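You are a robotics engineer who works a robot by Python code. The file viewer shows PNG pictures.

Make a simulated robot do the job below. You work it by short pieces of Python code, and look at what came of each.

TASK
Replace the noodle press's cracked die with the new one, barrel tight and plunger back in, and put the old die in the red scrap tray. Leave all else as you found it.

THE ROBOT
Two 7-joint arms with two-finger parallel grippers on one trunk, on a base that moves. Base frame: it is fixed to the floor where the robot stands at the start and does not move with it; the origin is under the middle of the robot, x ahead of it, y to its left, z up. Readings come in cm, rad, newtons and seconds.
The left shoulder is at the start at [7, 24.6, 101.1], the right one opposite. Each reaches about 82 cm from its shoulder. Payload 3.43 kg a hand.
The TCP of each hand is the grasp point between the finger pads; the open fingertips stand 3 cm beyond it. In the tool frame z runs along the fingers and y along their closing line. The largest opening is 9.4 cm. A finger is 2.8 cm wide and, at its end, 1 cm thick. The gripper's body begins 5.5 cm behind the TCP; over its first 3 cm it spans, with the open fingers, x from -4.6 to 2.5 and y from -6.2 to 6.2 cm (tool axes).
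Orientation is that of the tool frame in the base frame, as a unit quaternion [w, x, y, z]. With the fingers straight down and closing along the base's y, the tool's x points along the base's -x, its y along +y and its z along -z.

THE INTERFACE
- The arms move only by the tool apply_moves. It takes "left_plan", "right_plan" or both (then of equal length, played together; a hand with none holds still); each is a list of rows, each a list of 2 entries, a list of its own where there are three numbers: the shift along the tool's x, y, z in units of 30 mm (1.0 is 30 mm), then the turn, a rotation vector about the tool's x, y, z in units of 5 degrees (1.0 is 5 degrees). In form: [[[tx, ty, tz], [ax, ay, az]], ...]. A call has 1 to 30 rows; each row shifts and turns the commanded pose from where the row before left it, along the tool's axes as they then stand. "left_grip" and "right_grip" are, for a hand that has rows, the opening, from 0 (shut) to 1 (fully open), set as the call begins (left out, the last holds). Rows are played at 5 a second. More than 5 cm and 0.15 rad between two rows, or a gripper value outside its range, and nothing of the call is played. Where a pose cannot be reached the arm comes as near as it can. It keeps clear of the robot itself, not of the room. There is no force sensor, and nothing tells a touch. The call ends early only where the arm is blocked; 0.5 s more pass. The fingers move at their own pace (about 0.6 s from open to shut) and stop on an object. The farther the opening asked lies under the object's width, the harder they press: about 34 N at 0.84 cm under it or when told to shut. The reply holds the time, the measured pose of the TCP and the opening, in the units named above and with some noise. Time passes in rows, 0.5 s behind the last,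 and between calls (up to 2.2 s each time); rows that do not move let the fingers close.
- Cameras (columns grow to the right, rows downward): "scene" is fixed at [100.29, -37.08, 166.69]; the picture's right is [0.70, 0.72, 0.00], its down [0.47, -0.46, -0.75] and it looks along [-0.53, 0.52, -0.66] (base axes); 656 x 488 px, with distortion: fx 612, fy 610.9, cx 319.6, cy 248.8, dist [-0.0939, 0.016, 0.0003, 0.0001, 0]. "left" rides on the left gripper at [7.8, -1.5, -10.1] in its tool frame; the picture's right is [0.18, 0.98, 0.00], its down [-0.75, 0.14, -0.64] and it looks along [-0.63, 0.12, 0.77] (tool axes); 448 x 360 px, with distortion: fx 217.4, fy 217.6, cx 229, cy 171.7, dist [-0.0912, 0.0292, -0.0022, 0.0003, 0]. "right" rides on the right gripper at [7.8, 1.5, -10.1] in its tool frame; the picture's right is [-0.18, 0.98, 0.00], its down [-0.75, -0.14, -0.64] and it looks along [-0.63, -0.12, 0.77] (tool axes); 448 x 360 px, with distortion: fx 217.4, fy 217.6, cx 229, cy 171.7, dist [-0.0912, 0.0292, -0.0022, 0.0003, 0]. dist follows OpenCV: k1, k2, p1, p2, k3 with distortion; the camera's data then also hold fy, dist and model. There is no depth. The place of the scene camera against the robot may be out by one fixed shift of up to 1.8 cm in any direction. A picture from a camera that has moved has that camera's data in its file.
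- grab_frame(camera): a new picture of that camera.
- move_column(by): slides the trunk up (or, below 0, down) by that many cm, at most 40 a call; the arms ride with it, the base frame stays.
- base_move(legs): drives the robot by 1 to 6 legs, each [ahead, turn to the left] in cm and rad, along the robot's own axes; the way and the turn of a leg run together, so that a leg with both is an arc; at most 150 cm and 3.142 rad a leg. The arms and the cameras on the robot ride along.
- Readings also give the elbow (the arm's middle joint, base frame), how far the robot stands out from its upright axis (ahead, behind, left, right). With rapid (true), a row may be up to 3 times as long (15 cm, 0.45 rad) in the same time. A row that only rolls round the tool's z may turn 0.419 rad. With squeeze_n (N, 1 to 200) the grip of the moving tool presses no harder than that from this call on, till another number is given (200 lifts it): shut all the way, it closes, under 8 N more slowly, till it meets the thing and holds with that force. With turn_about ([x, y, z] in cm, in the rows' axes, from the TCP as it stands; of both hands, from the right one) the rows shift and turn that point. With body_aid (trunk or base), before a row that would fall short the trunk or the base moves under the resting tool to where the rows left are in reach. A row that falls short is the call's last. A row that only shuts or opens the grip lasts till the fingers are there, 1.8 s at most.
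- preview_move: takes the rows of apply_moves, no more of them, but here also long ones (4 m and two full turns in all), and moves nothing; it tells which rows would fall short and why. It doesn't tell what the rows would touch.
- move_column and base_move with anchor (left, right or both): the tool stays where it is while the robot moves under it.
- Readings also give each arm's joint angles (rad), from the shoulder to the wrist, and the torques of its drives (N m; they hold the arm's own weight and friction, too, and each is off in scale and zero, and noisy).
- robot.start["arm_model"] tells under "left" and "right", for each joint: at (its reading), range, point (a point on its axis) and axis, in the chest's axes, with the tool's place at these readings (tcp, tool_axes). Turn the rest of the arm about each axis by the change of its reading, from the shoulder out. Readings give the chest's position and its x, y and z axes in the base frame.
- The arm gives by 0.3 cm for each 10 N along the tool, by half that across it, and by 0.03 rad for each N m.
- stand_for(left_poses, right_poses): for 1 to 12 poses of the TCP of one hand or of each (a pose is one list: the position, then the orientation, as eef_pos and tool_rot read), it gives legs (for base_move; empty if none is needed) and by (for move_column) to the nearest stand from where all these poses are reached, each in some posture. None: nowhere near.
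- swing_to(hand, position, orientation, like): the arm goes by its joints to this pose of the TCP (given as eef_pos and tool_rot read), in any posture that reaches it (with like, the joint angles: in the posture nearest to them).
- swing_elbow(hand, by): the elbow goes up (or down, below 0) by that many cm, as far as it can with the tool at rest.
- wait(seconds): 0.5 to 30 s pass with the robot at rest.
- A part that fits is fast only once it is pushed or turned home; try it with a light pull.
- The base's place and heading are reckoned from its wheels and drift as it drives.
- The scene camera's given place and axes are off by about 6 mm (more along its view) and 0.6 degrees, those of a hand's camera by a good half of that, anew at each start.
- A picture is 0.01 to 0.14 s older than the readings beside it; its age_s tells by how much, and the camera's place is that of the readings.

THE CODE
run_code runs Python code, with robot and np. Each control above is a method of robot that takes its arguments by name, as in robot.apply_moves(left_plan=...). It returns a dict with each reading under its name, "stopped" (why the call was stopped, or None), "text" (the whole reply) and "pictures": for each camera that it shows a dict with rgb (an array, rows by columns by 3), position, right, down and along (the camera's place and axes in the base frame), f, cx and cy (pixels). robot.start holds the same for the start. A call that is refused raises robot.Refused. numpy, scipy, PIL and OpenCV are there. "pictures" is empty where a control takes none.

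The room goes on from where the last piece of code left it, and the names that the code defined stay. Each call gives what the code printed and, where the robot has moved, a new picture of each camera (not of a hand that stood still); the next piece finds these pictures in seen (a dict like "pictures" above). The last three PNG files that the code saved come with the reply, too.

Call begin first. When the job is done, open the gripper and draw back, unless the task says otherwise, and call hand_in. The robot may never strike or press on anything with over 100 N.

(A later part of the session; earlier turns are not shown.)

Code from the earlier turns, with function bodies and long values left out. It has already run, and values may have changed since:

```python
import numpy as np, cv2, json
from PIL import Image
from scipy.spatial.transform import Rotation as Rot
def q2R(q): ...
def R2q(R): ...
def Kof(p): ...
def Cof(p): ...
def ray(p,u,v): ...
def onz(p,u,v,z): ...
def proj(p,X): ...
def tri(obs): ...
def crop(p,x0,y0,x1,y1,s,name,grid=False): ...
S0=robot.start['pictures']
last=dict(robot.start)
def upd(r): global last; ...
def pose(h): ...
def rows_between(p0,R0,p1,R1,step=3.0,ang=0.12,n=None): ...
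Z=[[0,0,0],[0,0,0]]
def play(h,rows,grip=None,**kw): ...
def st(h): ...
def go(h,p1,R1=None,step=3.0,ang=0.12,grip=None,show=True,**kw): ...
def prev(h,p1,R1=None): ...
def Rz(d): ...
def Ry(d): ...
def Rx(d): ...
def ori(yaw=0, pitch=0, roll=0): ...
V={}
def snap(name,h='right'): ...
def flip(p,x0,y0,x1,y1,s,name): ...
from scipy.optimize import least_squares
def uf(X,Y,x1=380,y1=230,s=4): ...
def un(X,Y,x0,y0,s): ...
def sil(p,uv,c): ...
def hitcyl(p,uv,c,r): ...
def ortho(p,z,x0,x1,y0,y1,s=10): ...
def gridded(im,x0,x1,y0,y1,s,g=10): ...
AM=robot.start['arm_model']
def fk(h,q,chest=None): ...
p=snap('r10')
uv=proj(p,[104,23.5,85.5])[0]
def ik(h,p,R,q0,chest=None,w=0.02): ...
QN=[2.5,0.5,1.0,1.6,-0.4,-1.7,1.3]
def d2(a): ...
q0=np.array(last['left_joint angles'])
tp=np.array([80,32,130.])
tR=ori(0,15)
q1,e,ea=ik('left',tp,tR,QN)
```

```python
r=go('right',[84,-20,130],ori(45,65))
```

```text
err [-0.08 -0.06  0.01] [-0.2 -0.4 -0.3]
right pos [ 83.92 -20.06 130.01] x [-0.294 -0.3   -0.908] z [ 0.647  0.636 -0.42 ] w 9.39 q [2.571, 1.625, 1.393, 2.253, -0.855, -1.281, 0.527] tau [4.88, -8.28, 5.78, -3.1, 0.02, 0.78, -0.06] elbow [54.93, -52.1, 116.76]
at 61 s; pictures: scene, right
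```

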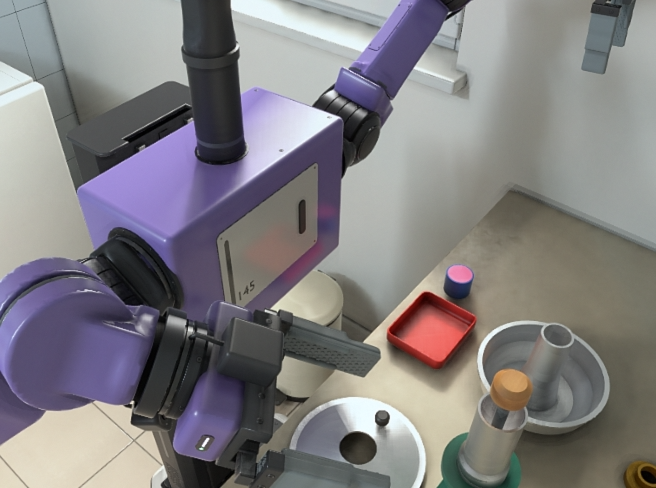

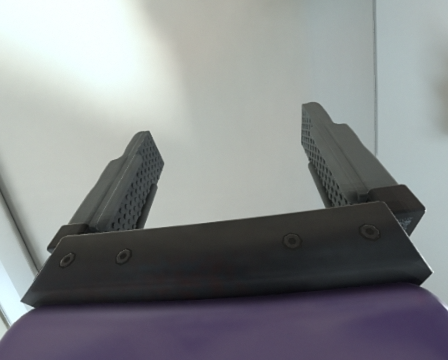

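```python
r=go('right',[80,-18,122],ori(20,15))
try:
    r=upd(robot.swing_to(hand='left',position=tp.tolist(),orientation=R2q(tR),like=[float(x) for x in q1])); st('left')
except robot.Refused as e: print('refused',e)
```

```text
err [-0.12  0.27  0.18] [-0.1  0.4 -0.3]
right pos [ 79.88 -17.73 122.18] x [-0.911 -0.327 -0.252] z [ 0.237  0.086 -0.968] w 9.39 q [2.601, 1.145, 1.265, 2.121, -0.328, -2.124, 1.518] tau [8.18, -6.28, 6.05, -4.47, 0.02, -0.05, -0.04] elbow [61.73, -47.48, 128.11]
left pos [ 80.    32.07 129.89] x [-0.966 -0.002 -0.26 ] z [ 0.26  -0.002 -0.966] w 9.4 q [2.817, 0.845, 0.944, 1.66, -0.232, -2.065, 1.213] tau [10.01, -5.82, 5.3, -4.97, -0.07, 0.11, 0.07] elbow [47.27, 46.18, 135.09]
at 69 s; pictures: scene, right, left
```

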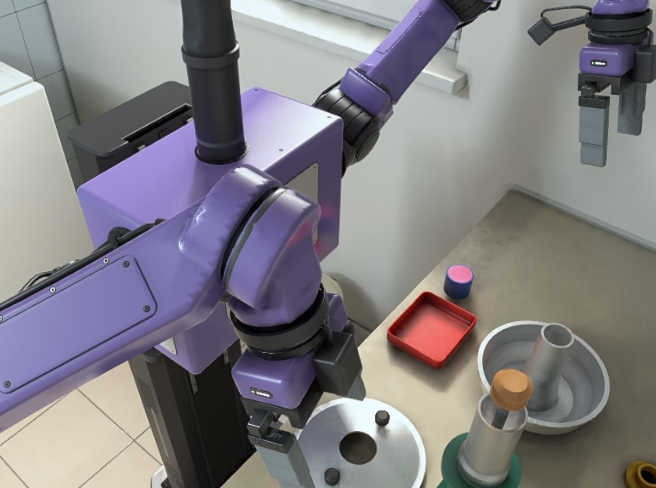

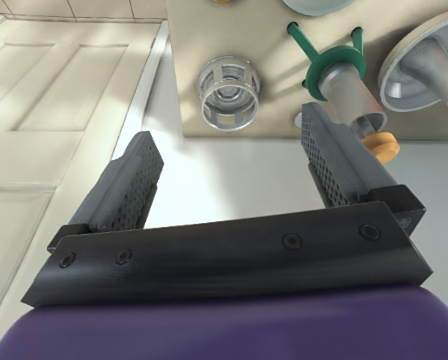

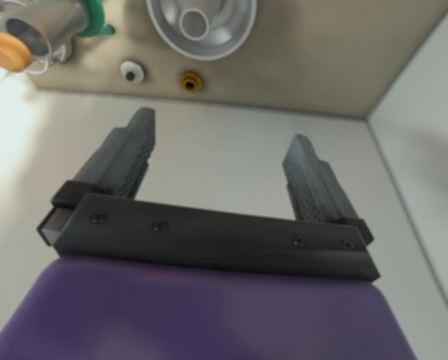

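```python
prev('left',[102,25,112],ori(0,10))
r=go('left',[102,25,112],ori(0,10))
p=snap('l2','left')
X=onz(p,*proj(p,[104,23.5,85.5])[0],85.5)
print('wall', [onz(V['r10'],u,v,84).round(1) for u,v in[(100,106),(250,120),(400,135)]])
print('tube',tri([(V['r10'],*uf(315,858,400,230,4)),(seen['left'],194,24)]))
```

```text
every row is in reach
err [-0.11  0.07  0.07] [ 0.2 -0.1  0.1]
left pos [101.89  25.07 112.07] x [-0.985 -0.002 -0.175] z [ 0.175  0.004 -0.985] w 9.4 q [2.089, 0.286, 1.016, 0.937, -0.496, -1.7, 0.887] tau [17.94, -0.22, 4.59, -4.09, -0.14, 0.3, -0.04] elbow [66.59, 34.43, 128.69]
wall [array([116. , -11.7,  84. ]), array([111.8,  26.7,  84. ]), array([105.8,  73. ,  84. ])]
tube (array([ 84.15032031,  25.68349053, 100.38241665]), [0.28, 0.28])
at 72 s; pictures: scene, left
```

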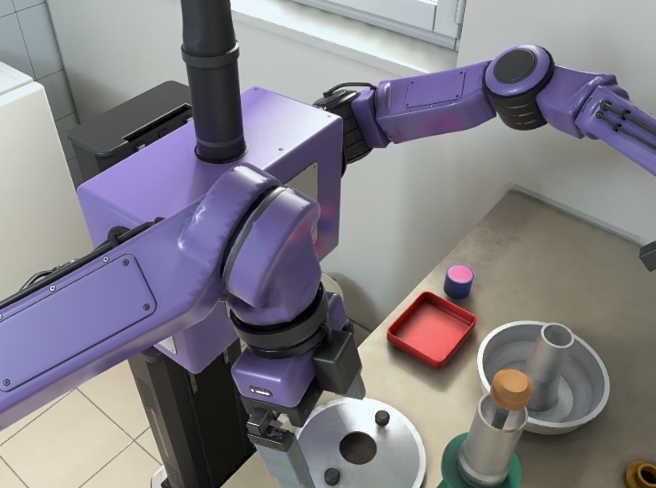

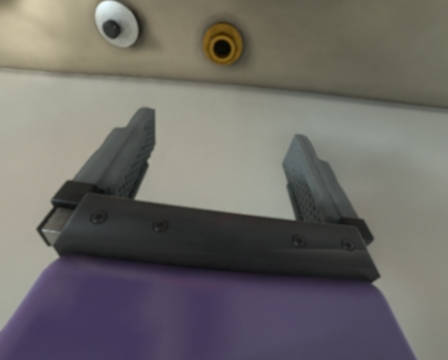

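```python
r=go('left',[103,25,97],ori(0,8))
p=snap('l3','left')
flip(p,160,20,300,140,7,'a.png')
crop(seen['scene'],606,448,656,488,14,'b.png')
```

```text
err [-0.14 -0.24 -0.05] [ 0.   0.1 -0.3]
left pos [102.86  24.76  96.95] x [-0.99   0.006 -0.138] z [ 0.138 -0.    -0.99 ] w 9.4 q [1.861, 0.278, 0.962, 0.965, -0.677, -1.419, 0.799] tau [19.49, 0.48, 5.0, -3.64, -0.14, 0.17, -0.03] elbow [68.72, 34.89, 122.73]
at 74 s; pictures: scene, left, a.png, b.png
```

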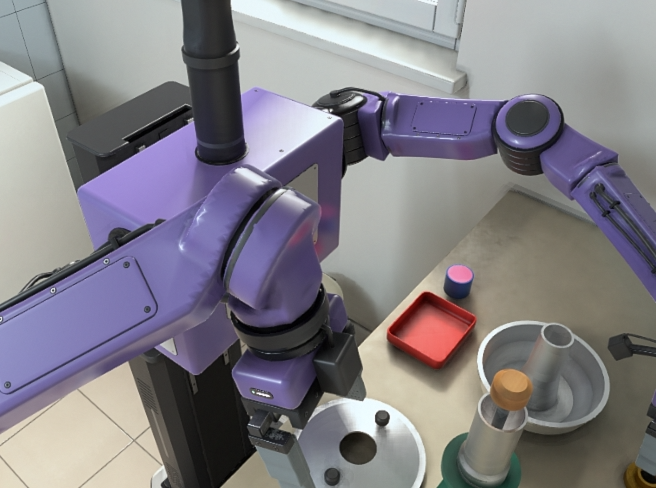

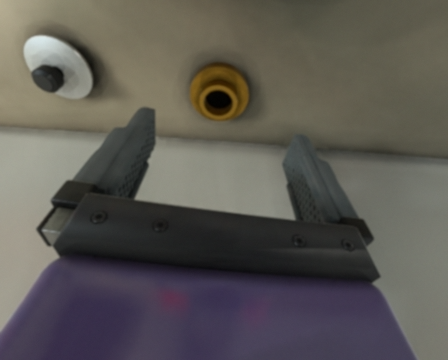

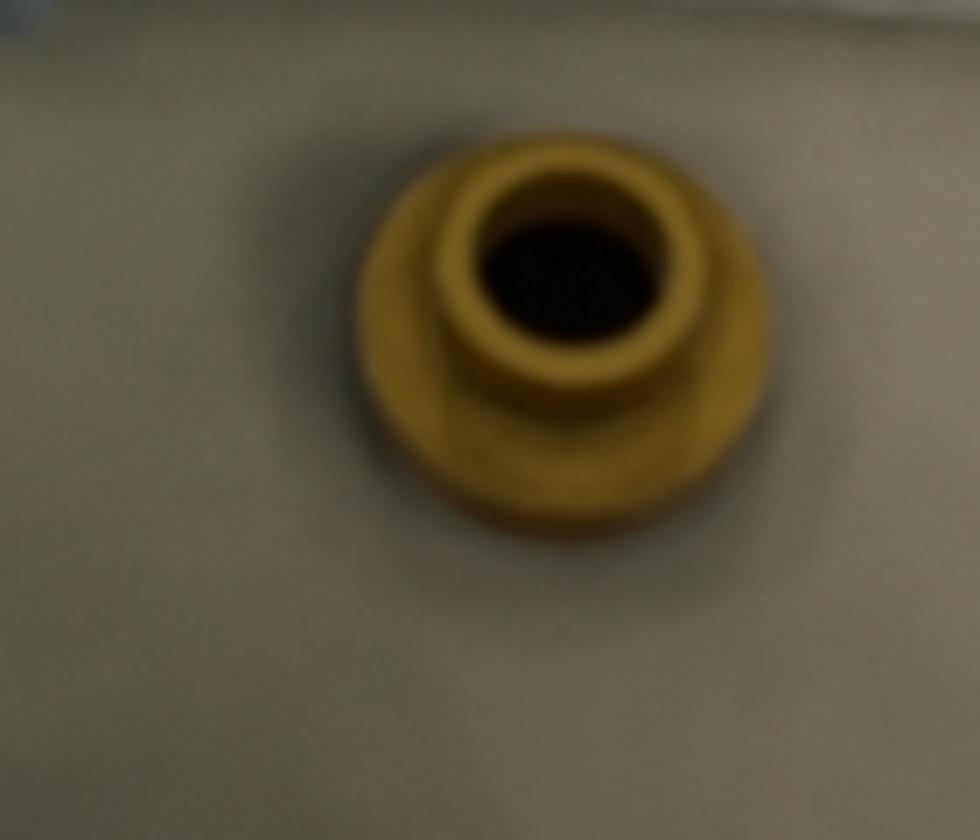

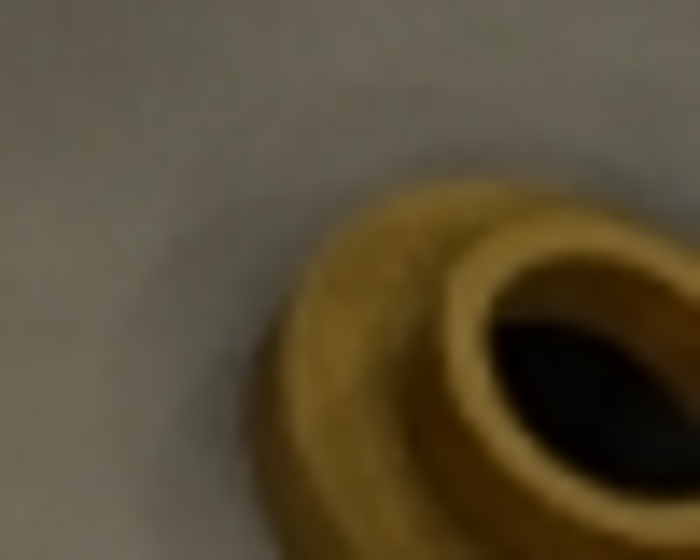

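```python
r=go('left',[100,26,118],ori(0,8))
r=go('left',[80,34,124],ori(0,10))
CAL=[]
def snaps(h,n=3):
    ps=[robot.grab_frame(camera=h)['pictures'][h] for i in range(n)]
    p=dict(ps[0])
    for k in('position','right','down','along'): p[k]=np.mean([q[k] for q in ps],0)
    p['rgb']=np.mean([q['rgb'].astype(float) for q in ps],0).round().astype('u1')
    p['sd']=np.std([q['position'] for q in ps],0)
    return p
for pos,yaw,pit in [([79,-17,104],7,0),([79,-17,95],7,0),([79,-17,95],-40,0),([79,-17,95],60,0),([79,-17,95],120,0),([79,-17,95],185,0),([79,-17,104],185,0),([79,-17,104],95,0)]:
    r=go('right',pos,ori(yaw,pit),show=False)
    p=snaps('right'); CAL.append(p); print(yaw,pose('right')[0],last['right_joint angles'],p['sd'].round(2))
Image.fromarray(np.vstack([np.hstack([p['rgb'][:200,130:330] for p in CAL[i:i+4]]) for i in(0,4)])).save('a.png')
```

```text
err [ 0.25 -0.05 -0.02] [-0.3  0.3 -0. ]
left pos [100.25  25.95 117.98] x [-0.991 -0.    -0.134] z [ 0.134 -0.006 -0.991] w 9.4 q [2.168, 0.276, 1.026, 0.859, -0.339, -1.908, 0.93] tau [17.4, -0.27, 4.7, -4.73, 0.06, 0.01, -0.05] elbow [66.0, 34.3, 130.86]
err [ 0.14 -0.17  0.27] [ 0.1 -0.2  0. ]
left pos [ 80.14  33.83 124.27] x [-0.984  0.    -0.177] z [ 0.177  0.002 -0.984] w 9.4 q [2.724, 0.941, 0.939, 1.752, -0.305, -2.063, 1.216] tau [9.82, -5.95, 6.11, -4.88, 0.03, 0.06, 0.05] elbow [48.24, 48.41, 132.74]
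7 [ 79.3  -17.22 103.94] [2.29, 1.169, 1.056, 2.295, -0.693, -1.838, 1.653] [0. 0. 0.]
7 [ 79.05 -17.04  94.89] [2.054, 1.161, 0.984, 2.325, -1.047, -1.609, 1.611] [0. 0. 0.]
-40 [ 78.66 -16.91  95.15] [2.149, 1.145, 0.904, 2.34, -1.033, -1.571, 2.421] [0. 0. 0.]
60 [ 79.11 -16.92  94.93] [2.033, 1.173, 1.035, 2.328, -1.023, -1.649, 0.696] [0. 0. 0.]
120 [ 79.01 -17.01  94.9 ] [1.957, 1.201, 1.119, 2.334, -1.019, -1.686, -0.335] [0. 0. 0.]
185 [ 78.96 -17.01  94.95] [1.847, 1.21, 1.225, 2.332, -1.026, -1.737, -1.44] [0. 0. 0.]
185 [ 79.15 -17.02 104.14] [2.089, 1.201, 1.299, 2.297, -0.653, -1.963, -1.367] [0. 0. 0.]
95 [ 78.98 -16.98 103.93] [2.264, 1.171, 1.094, 2.307, -0.684, -1.854, 0.143] [0. 0. 0.]
at 97 s; pictures: scene, right, left, a.png
```

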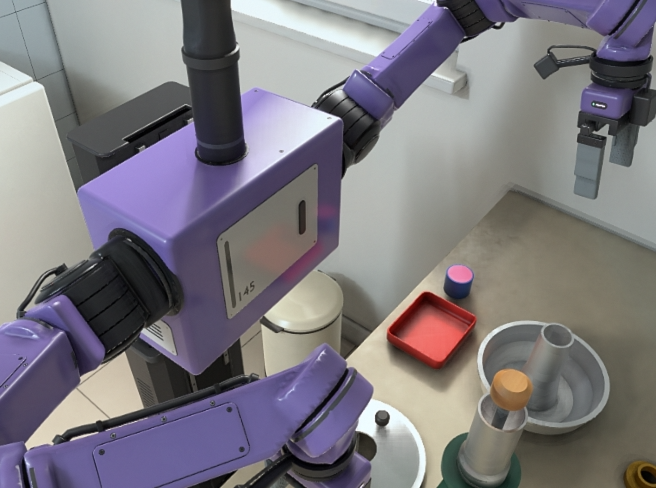

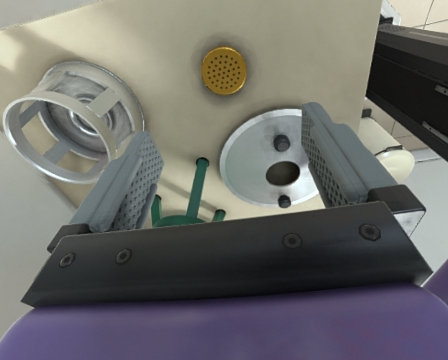

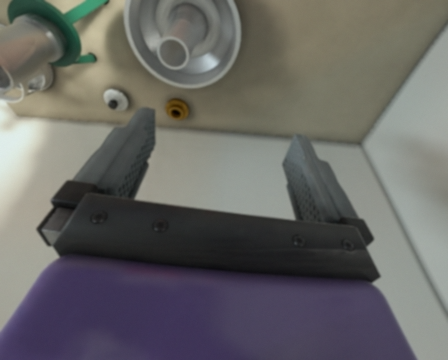

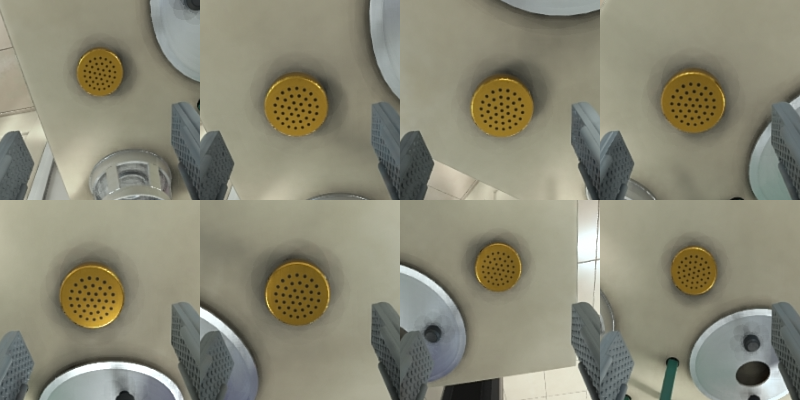

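```python
def holes(p,c,z):
    uv=proj(p,[c[0],c[1],z])[0]
    g=p['rgb'][:,:,0].astype('f4'); s=4
    x0,y0=int(uv[0])-45,max(0,int(uv[1])-45)
    sub=cv2.resize(g[y0:y0+90,x0:x0+90],None,fx=s,fy=s,interpolation=cv2.INTER_CUBIC)
    dog=cv2.GaussianBlur(sub,(0,0),9)-cv2.GaussianBlur(sub,(0,0),3)
    mx=(dog==cv2.dilate(dog,np.ones((11,11))))&(dog>12)
    out=[]
    for v,u in zip(*np.nonzero(mx)):
        uu,vv=x0+(u+.5)/s-.5,y0+(v+.5)/s-.5
        X=onz(p,uu,vv,z)
        out.append((uu,vv,X[0],X[1],dog[v,u]))
    out=np.array(out); cc=np.array(c[:2],float)
    for it in range(5):
        m=np.hypot(*(out[:,2:4]-cc).T)<2.3; cc=out[m,2:4].mean(0)
    return out[m],cc
H=[]
for p in CAL:
    o,cc=holes(p,[79.1,-17.1],86.66);H.append(o);print(len(o),cc.round(2),np.sort(np.hypot(*(o[:,2:4]-cc).T))[[0,3,12,28]].round(2))
```

```text
37 [ 79.2  -17.23] [0.01 0.62 1.23 1.85]
37 [ 79.3  -17.36] [0.   0.63 1.25 1.88]
37 [ 79.2  -16.98] [0.01 0.63 1.25 1.87]
37 [ 79.71 -17.39] [0.01 0.63 1.26 1.89]
36 [ 79.19 -17.21] [0.27 0.64 1.22 2.06]
37 [ 79.93 -16.91] [0.01 0.62 1.25 1.87]
37 [ 80.11 -16.92] [0.02 0.62 1.23 1.85]
37 [ 79.69 -17.57] [0.01 0.62 1.23 1.85]
at 97 s; pictures: none, as the robot has not moved
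```

```python
def corr(p,x):
    q=dict(p);Cm=Cof(p)
    q['position']=np.array(p['position'])+Cm.T@x[:3]
    Cn=Rot.from_rotvec(x[3:6]).as_matrix()@Cm
    q['right'],q['down'],q['along']=Cn; return q
pat=np.array([[0,0]]+[[k*np.cos(a),k*np.sin(a)] for k in(1,2,3) for a in np.arange(6*k)*2*np.pi/(6*k)])
# direct: use the centre hole and the outer ring's radius in each view
def res(x,CAL=CAL,H=H):
    out=[]
    for p,o in zip(CAL,H):
        if len(o)!=37: continue
        q=corr(p,x[:6]); P=np.array([onz(q,u,v,x[8])[:2] for u,v in o[:,:2]])
        cc=P.mean(0); rr=np.sort(np.hypot(*(P-cc).T))[19:].mean()
        out+=list((cc-x[6:8])/0.08)+[(rr-x[9])/0.008]
    return np.r_[out,x[:3]/0.3,x[3:6]/0.006]
s=least_squares(res,[0,0,0,0,0,0,79.6,-17.1,86.66,1.87]);print(s.x.round(4));print(s.fun.round(1))
print(np.sqrt(np.diag(np.linalg.inv(s.jac.T@s.jac))).round(4))
```

```text
[ 2.50600e-01  4.09700e-01  3.38700e-01  4.90000e-03  1.20000e-03
  2.20000e-03  7.95985e+01 -1.70787e+01  8.75241e+01  1.79400e+00]
[ 0.5  0.2 -0.1 -0.3 -0.7  0.2 -1.   0.5 -0.3  1.2  0.7  1.3  0.1 -0.3
 -0.8  0.5  0.  -0.2 -1.  -0.3 -0.1  0.8  1.4  1.1  0.8  0.2  0.4]
[0.1048 0.2115 0.2416 0.0043 0.005  0.0054 0.032  0.0318 0.3406 0.0144]
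at 97 s; pictures: none, as the robot has not moved
```

```python
for pos,yaw,pit in [([79.6,-17.1,91],95,0),([79.6,-17.1,91],7,0),([77,-17.4,94],7,25),([79.6,-21,95],80,25),([82,-17.4,102],7,-12)]:
    r=go('right',pos,ori(yaw,pit),show=False)
    p=snaps('right',1); CAL.append(p); print(yaw,pose('right')[0],last['right_joint angles'])
    o,cc=holes(corr(p,s.x[:6]),[79.6,-17.1],87.2);H.append(o);print(len(o),cc.round(2))
s=least_squares(res,s.x);print(s.x.round(4));print(s.fun.round(1))
print(np.sqrt(np.diag(np.linalg.inv(s.jac.T@s.jac))).round(4))
Image.fromarray(np.hstack([p['rgb'][:200,130:330] for p in CAL[8:]])).save('a.png')
```

```text
95 [ 79.48 -16.95  91.22] [1.993, 1.134, 0.956, 2.299, -1.141, -1.534, 0.061]
37 [ 79.43 -16.83]
7 [ 79.52 -17.16  90.7 ] [2.068, 1.11, 0.845, 2.293, -1.166, -1.447, 1.548]
37 [ 79.74 -17.11]
7 [ 78.09 -17.26  92.62] [2.147, 1.258, 0.799, 2.51, -1.459, -1.456, 1.71]
37 [ 79.61 -17.07]
80 [ 78.42 -17.6   92.75] [2.15, 1.304, 0.798, 2.506, -1.464, -1.429, 1.539]
37 [ 79.53 -17.15]
7 [ 81.95 -17.35 102.06] [2.32, 0.99, 0.887, 2.068, -0.517, -1.805, 1.477]
37 [ 79.64 -17.18]
[ 1.88800e-01  1.16800e-01  8.61500e-01  2.10000e-03 -1.20000e-03
 -2.00000e-04  7.95478e+01 -1.70863e+01  8.70341e+01  1.78440e+00]
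[ 1.2  0.6 -0.   0.4 -0.7 -0.4 -0.4  0.5 -0.7  1.9  0.9  0.8  0.5 -0.2
 -1.2  1.1 -0.2 -0.1 -0.7 -0.2  0.  -1.6  1.2  1.4  0.3 -0.3  0.1 -0.8
  0.4  0.4 -1.6 -0.9  0.  -0.4 -1.  -0.3  0.6  0.4  2.9  0.3 -0.2 -0. ]
[0.0853 0.1487 0.1512 0.0036 0.0046 0.0052 0.027  0.0268 0.1722 0.0091]
at 104 s; pictures: scene, right, a.png
```

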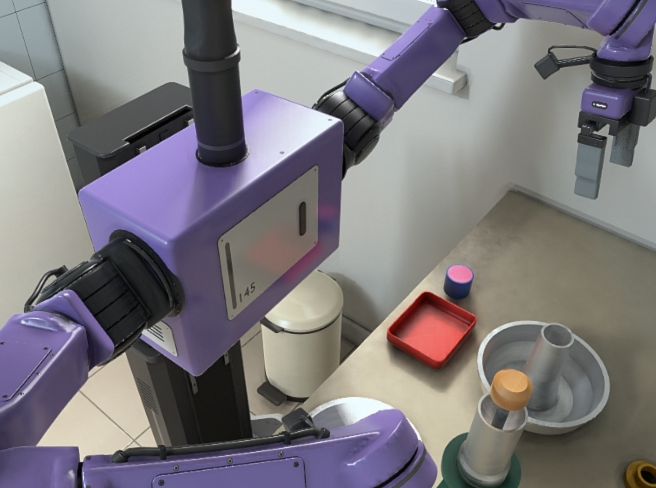

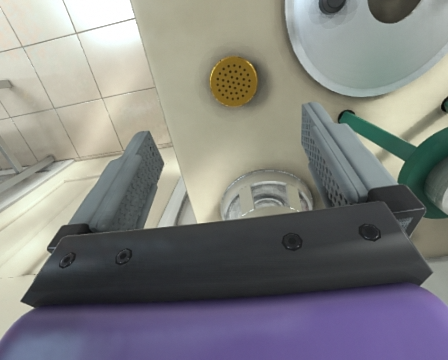

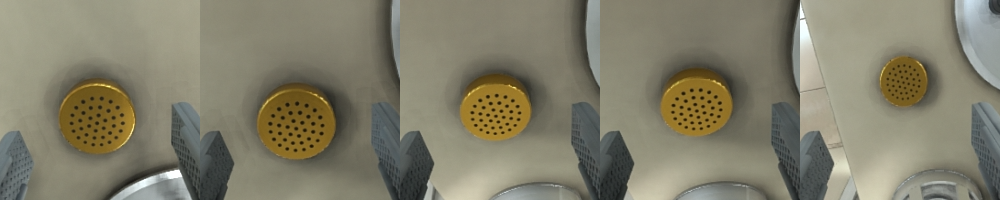

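```python
p=CAL[1]
crop(p,120,90,340,200,5,'a.png')
pl=V['l3'];crop(pl,110,90,330,200,5,'b.png')
P0,R0=pose('right');p=CAL[-1]
print((p['position']-P0)@R0, (Cof(p)@R0).round(4))
```

```text
[  7.73834581   1.38857943 -10.09392151] [[-0.1829  0.9832 -0.0014]
 [-0.7538 -0.1411 -0.6417]
 [-0.6311 -0.1164  0.7669]]
at 104 s; pictures: a.png, b.png
```

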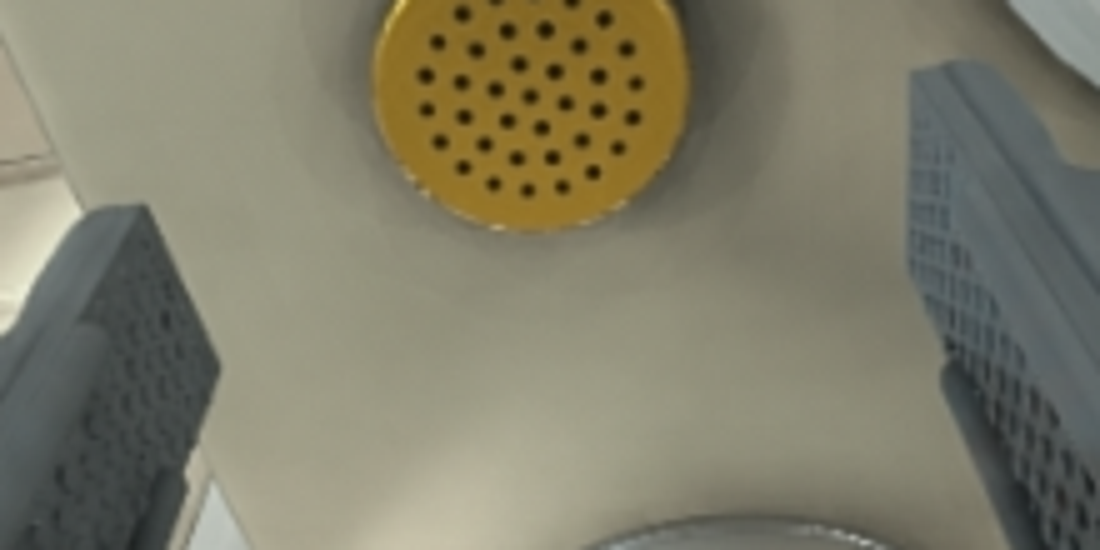

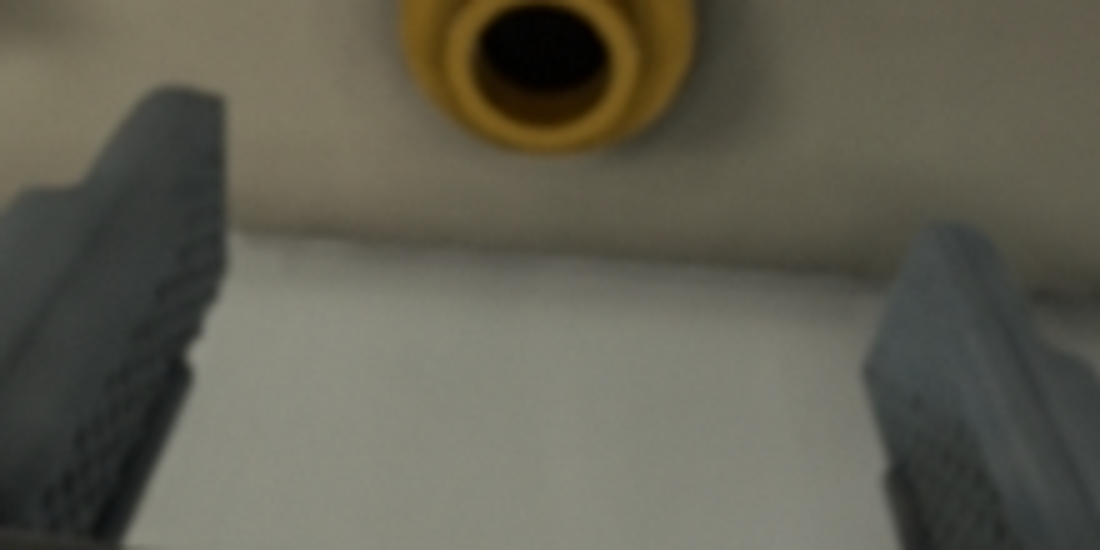

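```python
NOM={}
for h in('right','left'):
    p=dict(S0[h]);P0=np.array(robot.start[h+'_eef_pos']);R0=q2R(robot.start[h+'_tool_rot'])
    sg=1 if h=='right' else -1
    Cm=np.array([[-0.1829*sg,0.9832,0],[-0.7530,-0.1405*sg,-0.6428],[-0.6320,-0.1170*sg,0.7660]])
    U,_,Vt=np.linalg.svd(Cm);Cm=U@Vt
    print(h,((p['position']-P0)@R0).round(2),(Cof(p)@R0-Cm).round(3))
    p['position']=np.array([7.76,1.45*sg,-10.1]);p['right'],p['down'],p['along']=Cm;NOM[h]=p
tips={'right':[(un(147,205,120,90,5),-1),(un(220,368,120,90,5),-1),(un(910,72,120,90,5),1),(un(909,268,120,90,5),1)],
      'left':[(un(224,98,110,90,5),-1),(un(226,268,110,90,5),-1),(un(922,225,110,90,5),1),(un(864,370,110,90,5),1)]}
def tippts(h,x):
    q=corr(NOM[h],x);o=[]
    for uv,sg in tips[h]:
        a,d=ray(q,*uv);o.append(a+d*(sg*4.7-a[1])/d[1])
    return np.array(o)
print(tippts('right',np.zeros(6)).round(2));print(tippts('right',s.x[:6]).round(2));print(tippts('left',np.zeros(6)).round(2))
```

```text
right [  7.57   1.46 -10.17] [[-0.002 -0.    -0.001]
 [-0.001 -0.002  0.001]
 [ 0.001 -0.     0.001]]
left [  7.85  -1.41 -10.02] [[ 0.003 -0.001 -0.002]
 [-0.     0.001  0.001]
 [ 0.001  0.003  0.   ]]
[[ 2.13 -4.7   1.84]
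 [-0.43 -4.7   1.76]
 [ 2.07  4.7   1.99]
 [-0.57  4.7   1.84]]
[[ 1.36 -4.7   2.57]
 [-1.24 -4.7   2.49]
 [ 1.52  4.7   2.27]
 [-1.05  4.7   2.1 ]]
[[ 1.97 -4.7   1.5 ]
 [-0.26 -4.7   1.36]
 [ 0.7   4.7   3.75]
 [-1.94  4.7   3.62]]
at 104 s; pictures: none, as the robot has not moved
```

```python
def tipres(h,x,a,t):
    q=corr(NOM[h],x);P=[[a,-4.7,t],[-a,-4.7,t],[a,4.7,t],[-a,4.7,t]]
    return (proj(q,P)-np.array([uv for uv,_ in tips[h]])).ravel()
def res2(x):
    r=res(x[:10]); r[-4]*=0.5
    return np.r_[r,tipres('right',x[:6],x[10],x[11])/0.8,(x[11]-2.9)/0.3]
s2=least_squares(res2,np.r_[s.x,1.3,2.5]);print(s2.x.round(4));print(s2.fun.round(1))
XC={'right':s2.x[:6].copy()}
sl=least_squares(lambda x:np.r_[tipres('left',x,s2.x[10],s2.x[11])/1.0,x[:3]/np.array([.3,.3,.6]),x[3:]/0.006],np.zeros(6));print(sl.x.round(4),sl.fun.round(1))
XC['left']=sl.x.copy()
def snap(name,h='right',n=2):
    p=snaps(h,n);p=corr(p,XC[h]);p['tcp']=pose(h);V[name]=p;return p
ND=s2.x[6:9].copy()
```

```text
[ 1.34300e-01 -9.80000e-03  1.17390e+00  1.00000e-04 -3.10000e-03
 -2.00000e-04  7.95584e+01 -1.70915e+01  8.68330e+01  1.77050e+00
  1.33740e+00  2.79730e+00]
[ 1.3  0.5  0.5  0.4 -0.9 -0.5 -0.6  0.3 -0.8  2.1  0.9  0.7  0.2  0.1
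 -1.3  0.8 -0.   0.5 -0.8  0.1  0.5 -1.4  1.3  0.8  0.2 -0.6 -0.6 -0.2
  0.3  0.1 -0.9 -0.9 -0.2 -0.9 -1.1  0.2  0.4 -0.   2.   0.  -0.5 -0.
 -0.3  0.   0.7  0.6 -0.3  0.4 -1.1 -0.4 -0.3]
[ 0.3616  0.0342 -0.0385  0.0004 -0.0029  0.0039] [-0.1 -0.   0.4  1.   0.7 -1.1 -0.8  0.2  1.2  0.1 -0.1  0.1 -0.5  0.6]
at 104 s; pictures: none, as the robot has not moved
```

```python
r=go('right',[82,-12,108],ori(50,20),show=False); p=snap('p1')
r=go('right',[82,-10,118],ori(55,25),show=False); p=snap('p2')
r=go('right',[84,-2,123],ori(20,15),show=False)
r=go('right',[87.7,4,121],ori(10,0)); p=snap('p3')
r=go('right',[87.7,4,121],ori(100,0),show=False); p=snap('p4')
r=go('right',[87.7,4,121],ori(190,0)); p=snap('p5')
def circ(c,z,r,n=72):
    a=np.linspace(0,2*np.pi,n);return np.c_[c[0]+r*np.cos(a),c[1]+r*np.sin(a),np.full(n,z)]
def over(p,curves,box,s,flipit=True,col=(255,0,0),dots=True):
    x0,y0,x1,y1=box
    im=np.array(Image.fromarray(p['rgb'][y0:y1,x0:x1]).resize(((x1-x0)*s,(y1-y0)*s),Image.BICUBIC))
    for cv in curves:
        uv=(proj(p,cv)-[x0-.5,y0-.5])*s-.5
        for a in uv:
            if np.abs(a).max()<5000: cv2.circle(im,(int(round(a[0])),int(round(a[1]))),1,col,-1)
    return im[::-1,::-1] if flipit else im
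def save(im,n): Image.fromarray(np.ascontiguousarray(im)).save(n)
C=np.array([88.2,4.1])
cur=[circ(C,95.3,5.0),circ(C,108,2.8),circ(C,113,2.1,36)]
save(np.hstack([over(V[k],cur,(150,0,310,220),4) for k in('p1','p2')]),'a.png')
save(np.hstack([over(V[k],cur,(170,0,290,170),4) for k in('p3','p4','p5')]),'b.png')
```

```text
err [-0.08 -0.26  0.19] [-0.7  0.1 -0. ]
right pos [ 87.62   3.74 121.19] x [-0.985 -0.173  0.003] z [-0.001 -0.012 -1.   ] w 9.39 q [2.431, 0.211, 1.098, 1.309, -0.059, -1.984, 1.536] tau [14.06, 3.03, 5.83, -5.23, 0.03, 0.1, -0.1] elbow [69.46, -24.2, 136.2]
err [0.08 0.11 0.18] [0.3 0.1 0.3]
right pos [ 87.78   4.11 121.18] x [ 0.984  0.179 -0.001] z [-0.003  0.006 -1.   ] w 9.39 q [1.988, 0.283, 1.731, 1.311, -0.26, -2.482, -1.075] tau [15.0, 1.31, 7.7, -1.65, 0.06, 0.08, -0.07] elbow [76.07, -25.23, 127.62]
at 117 s; pictures: scene, right, a.png, b.png
```

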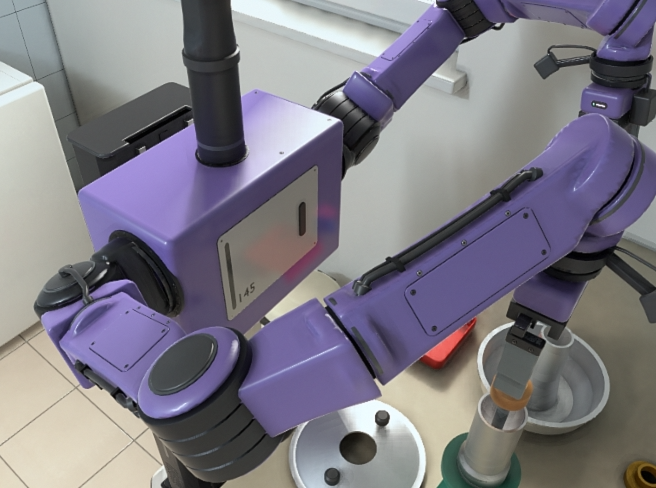

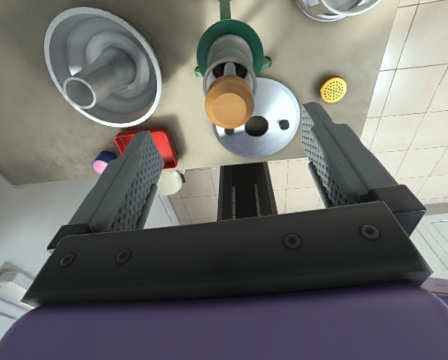

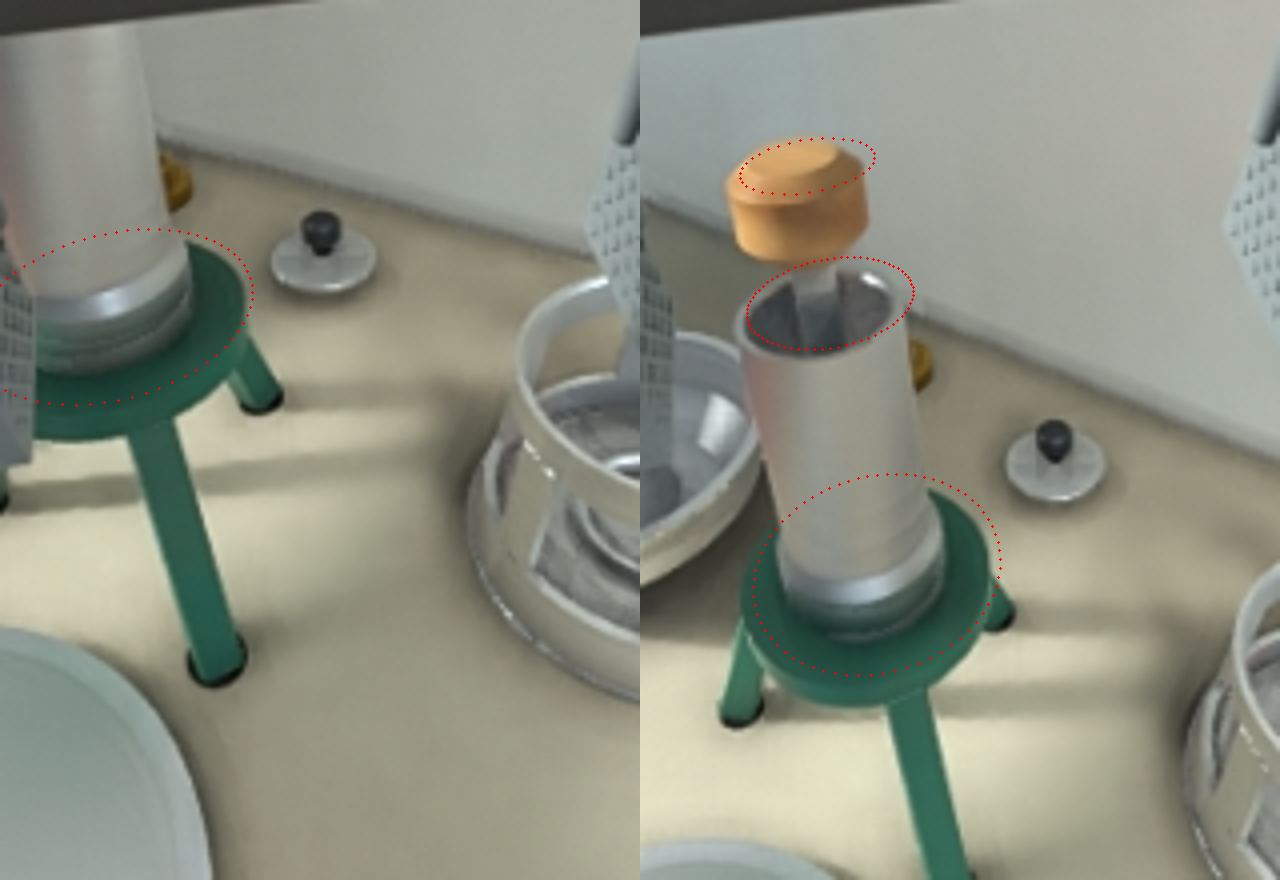

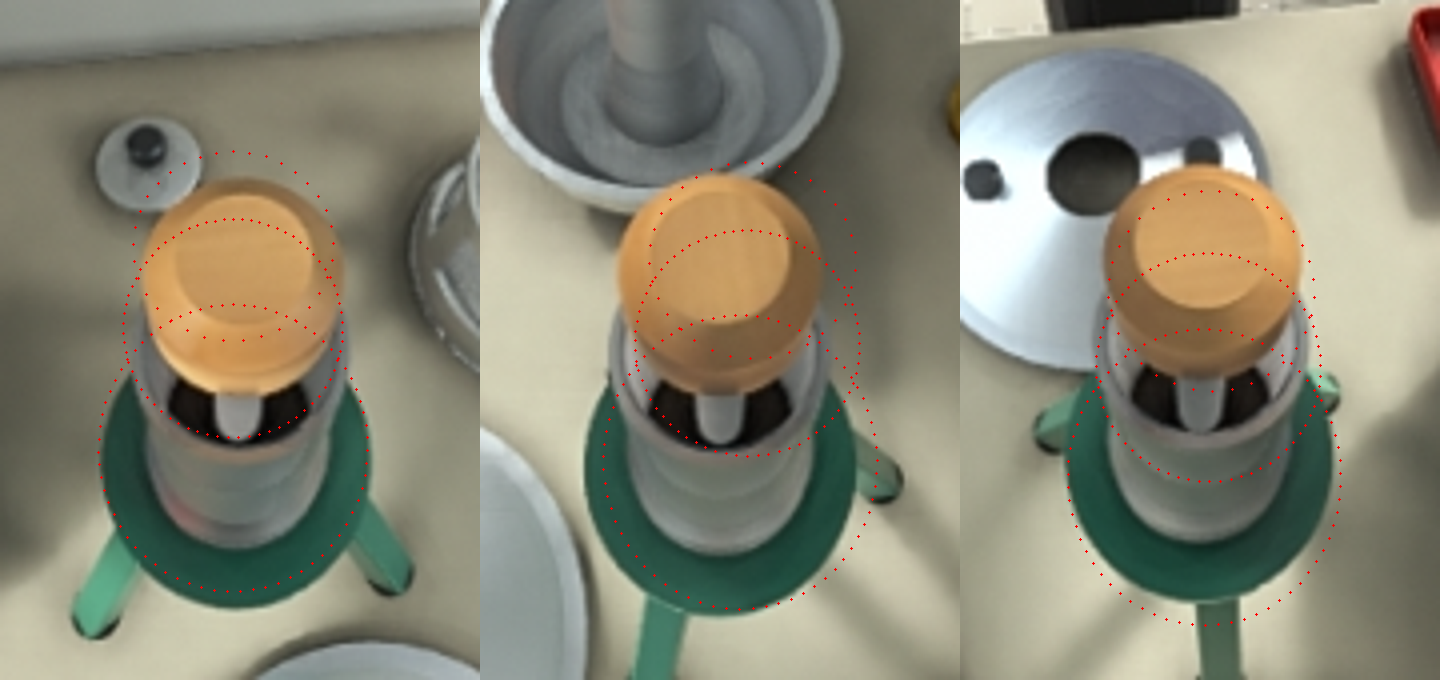

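```python
f=lambda X,Y:uf(X,Y,290,170,4)
g=lambda X,Y:uf(X,Y,310,220,4)
ring=[(V['p3'],f(102,460)),(V['p3'],f(370,460)),(V['p4'],f(104,465)),(V['p4'],f(377,465)),(V['p5'],f(105,450)),(V['p5'],f(372,450)),(V['p2'],g(102,590)),(V['p2'],g(351,570)),(V['p1'],g(245,300))]
bar=[(V['p3'],f(132,370)),(V['p3'],f(348,360)),(V['p4'],f(129,365)),(V['p4'],f(350,360)),(V['p5'],f(134,345)),(V['p5'],f(348,345)),(V['p2'],g(96,325)),(V['p2'],g(263,297)),(V['p2'],g(287,490)),(V['p1'],g(138,40)),(V['p1'],g(163,220))]
kn=[(V['p3'],f(142,280)),(V['p3'],f(344,275)),(V['p4'],f(138,275)),(V['p4'],f(344,270)),(V['p5'],f(143,260)),(V['p5'],f(343,255)),(V['p2'],g(86,190)),(V['p2'],g(227,190))]
def fitcyl(ob,x0):
    s=least_squares(lambda x:[sil(p,uv,x[:2])[0]-x[2] for p,uv in ob],x0);print(s.x.round(2),s.fun.round(2));return s.x
a=fitcyl(ring,[87.6,4,5]);b=fitcyl(bar,[87.6,4,2.8]);k=fitcyl(kn,[87.6,4,2])
print('knob top',tri([(V['p3'],*f(244,260)),(V['p4'],*f(240,256)),(V['p5'],*f(243,245)),(V['p2'],*g(153,156))]))
C=b[:2].copy()
print('barrel top',hitcyl(V['p2'],g(175,358),C,b[2]),hitcyl(V['p3'],f(240,462),C,b[2]),hitcyl(V['p4'],f(240,462),C,b[2]))
print('flare bottom',hitcyl(V['p2'],g(220,641),C,3.22),hitcyl(V['p1'],g(100,372),C,3.22),hitcyl(V['p3'],f(238,549),C,3.22))
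print('knob',hitcyl(V['p2'],g(160,204),k[:2],k[2]),hitcyl(V['p2'],g(165,262),k[:2],k[2]))
print('feet',tri([(V['p1'],*g(217,662)),(V['p3'],*f(391,575))]),tri([(V['p2'],*g(102,710)),(V['p3'],*f(95,618))]),tri([(V['p1'],*g(261,398)),(V['p4'],*f(402,481))]))
```

```text
[87.67  3.86  4.39] [-0.09 -0.34 -0.11 -0.34 -0.28 -0.29  0.49  0.41  0.53]
[87.59  3.9   2.71] [ 0.04 -0.11  0.07 -0.11 -0.09 -0.09  0.02  0.08  0.04  0.19 -0.05]
[87.56  3.91  2.05] [-0.01 -0.03  0.   -0.02 -0.03 -0.03  0.04  0.08]
knob top (array([ 87.5649768 ,   3.88230919, 113.53145935]), [0.02, 0.05, 0.05, 0.05])
barrel top [ 85.89994897   1.78458208 108.02555524] [ 84.8807358    3.95103693 107.91842596] [ 87.49760847   1.19539912 107.91984723]
flare bottom [85.35530071  1.58176412 95.58437948] [85.55274113  1.40674195 95.51899381] [84.36864795  3.95539651 96.31448907]
knob [ 86.53661859   2.13106584 112.89958446] [ 86.4067437    2.2124035  111.01042871]
feet (array([84.56277054, -2.94453065, 84.92174292]), [0.05, 0.05]) (array([83.00897302, 10.1611111 , 84.75331949]), [0.02, 0.02]) (array([94.97843664,  4.73295612, 85.1909284 ]), [0.04, 0.04])
at 117 s; pictures: none, as the robot has not moved
```

```python
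C=np.array([87.57,3.9])
r=go('right',[87.7,0,123],ori(100,0),show=False)
r=go('right',[84,-16,116],ori(70,22)); 
r=go('left',[84,15,124],ori(-10,0),show=False)
r=go('left',[C[0],C[1],121],ori(-10,0))
p=snap('k1','left'); q=snap('k1r')
cur=[circ(C,95.5,5.0),circ(C,107.95,2.8),circ(C,112.9,2.05,36)]
save(np.hstack([over(p,cur,(150,0,310,220),4),over(q,cur,(150,0,310,220),4)]),'a.png')
```

```text
err [-0.02  0.15  0.01] [-0.  -0.3  0.1]
right pos [ 83.98 -15.85 116.01] x [-0.314 -0.872 -0.376] z [ 0.132  0.352 -0.927] w 9.39 q [2.452, 1.225, 1.171, 2.086, -0.499, -1.724, 0.316] tau [8.58, -6.5, 7.4, -3.27, 0.26, 0.24, -0.02] elbow [61.94, -48.09, 124.27]
err [ 0.18  0.29 -0.21] [-0.2  0.2  0.1]
left pos [ 87.75   4.19 120.79] x [-0.985  0.171  0.004] z [-0.004 -0.004 -1.   ] w 9.4 q [2.396, 0.024, 1.11, 1.134, -0.005, -1.986, 1.264] tau [13.54, 4.35, 3.98, -6.15, 0.08, 0.0, -0.06] elbow [62.87, 26.14, 135.67]
at 126 s; pictures: scene, right, left, a.png
```

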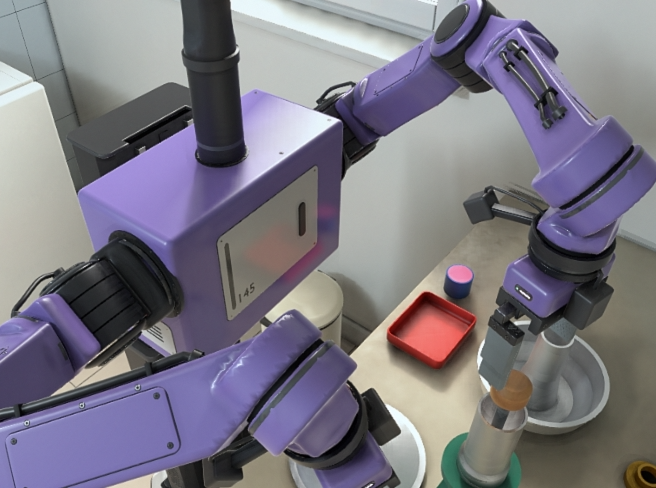

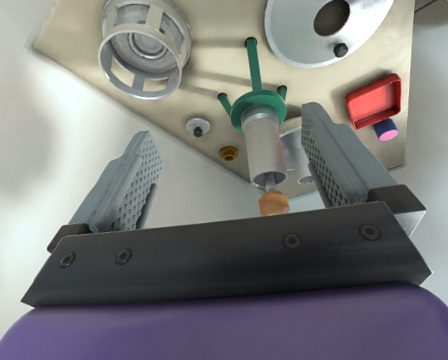

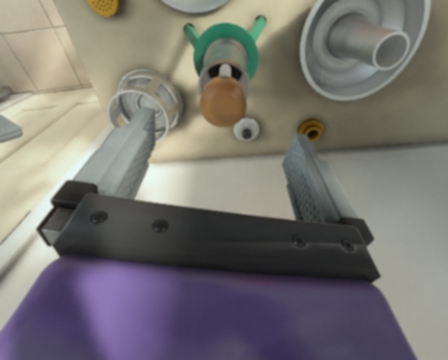

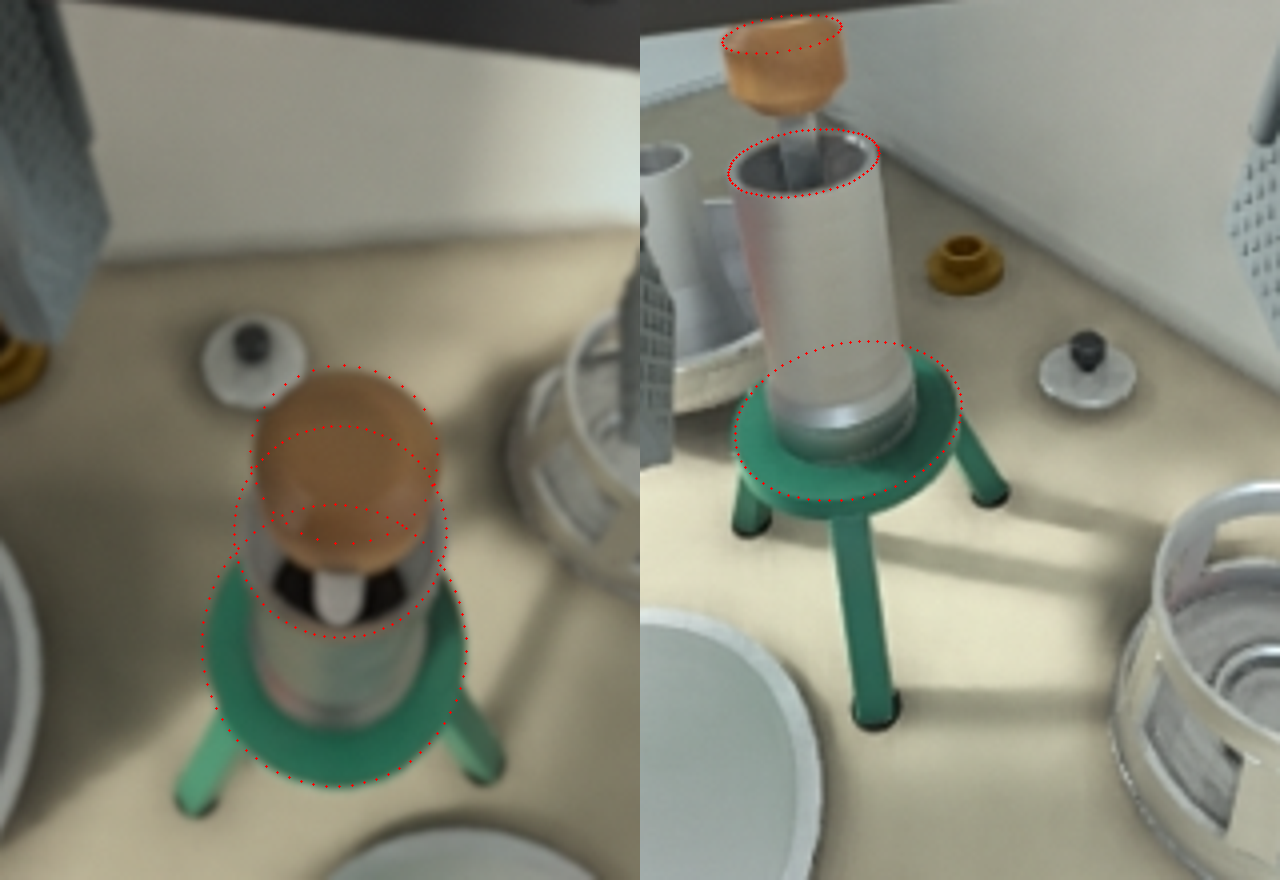

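```python
CMD={}
def meas(n=5):
    acc={'left':[],'right':[]}
    for i in range(n):
        r=upd(robot.wait(seconds=0.5))
        for h in acc:
            acc[h].append(pose(h)); 
    out={}
    for h in acc:
        out[h]=(np.mean([a[0] for a in acc[h]],0),Rot.from_matrix([a[1] for a in acc[h]]).mean().as_matrix())
    return out
def sync(hs=('left','right'),n=6):
    m=meas(n)
    for h in ([hs] if isinstance(hs,str) else hs): CMD[h]=m[h]
    return m
def mv(h,p1,R1=None,step=2.5,ang=0.12,grip=None,show=True,n=None,**kw):
    p0,R0=CMD[h]
    p1=np.array(p1,float)
    if R1 is None: R1=R0
    r=play(h,rows_between(p0,R0,p1,R1,step,ang,n),grip,**kw)
    p,R=pose(h); e=p-p1; ea=np.degrees(Rot.from_matrix(R@R1.T).as_rotvec())
    CMD[h]=(p1,R1)
    bad=bool(r['stopped']) or 'short' in r['text']
    if bad:
        print('!!',r['text'].split('chest axes')[-1][60:]); sync(h,3)
    if show or bad or np.linalg.norm(e)>0.6: print(h,'at',p.round(2),'err',e.round(2),ea.round(1),'w',last[h+'_width'],'q',last[h+'_joint angles'],'tau',last[h+'_joint torques'])
    return not bad
def fine(h,p1,R1,n=6):
    sync(h,n); mv(h,p1,R1,show=False); m=meas(n)[h]
    print('fine',h,(m[0]-p1).round(2),np.degrees(Rot.from_matrix(m[1]@R1.T).as_rotvec()).round(2))
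def grip(h,g,**kw):
    r=play(h,[Z],g,**kw); print(h,'width',last[h+'_width'],pose(h)[0],'tau',last[h+'_joint torques']); return r
sync()
RK=ori(-10,0)
fine('left',np.r_[C,117.5],RK)
mv('left',np.r_[C,112.6],RK,step=1.5,grip=0.7)
m=meas();print(m['left'][0])
p=snap('k2','left'); q=snap('k2r')
save(np.hstack([over(p,cur,(150,0,310,220),4),over(q,cur,(150,0,310,220),4)]),'a.png')
```

```text
fine left [ 0.08 -0.24  0.31] [ 0.34 -0.03  0.13]
left at [ 87.64   3.85 112.78] err [ 0.07 -0.05  0.18] [ 0.3 -0.   0.1] w 6.62 q [2.323, 0.07, 1.073, 1.342, -0.216, -1.716, 1.213] tau [14.81, 4.5, 4.7, -5.71, -0.09, 0.08, -0.06]
[ 87.646   3.858 112.784]
at 141 s; pictures: scene, left, a.png
```

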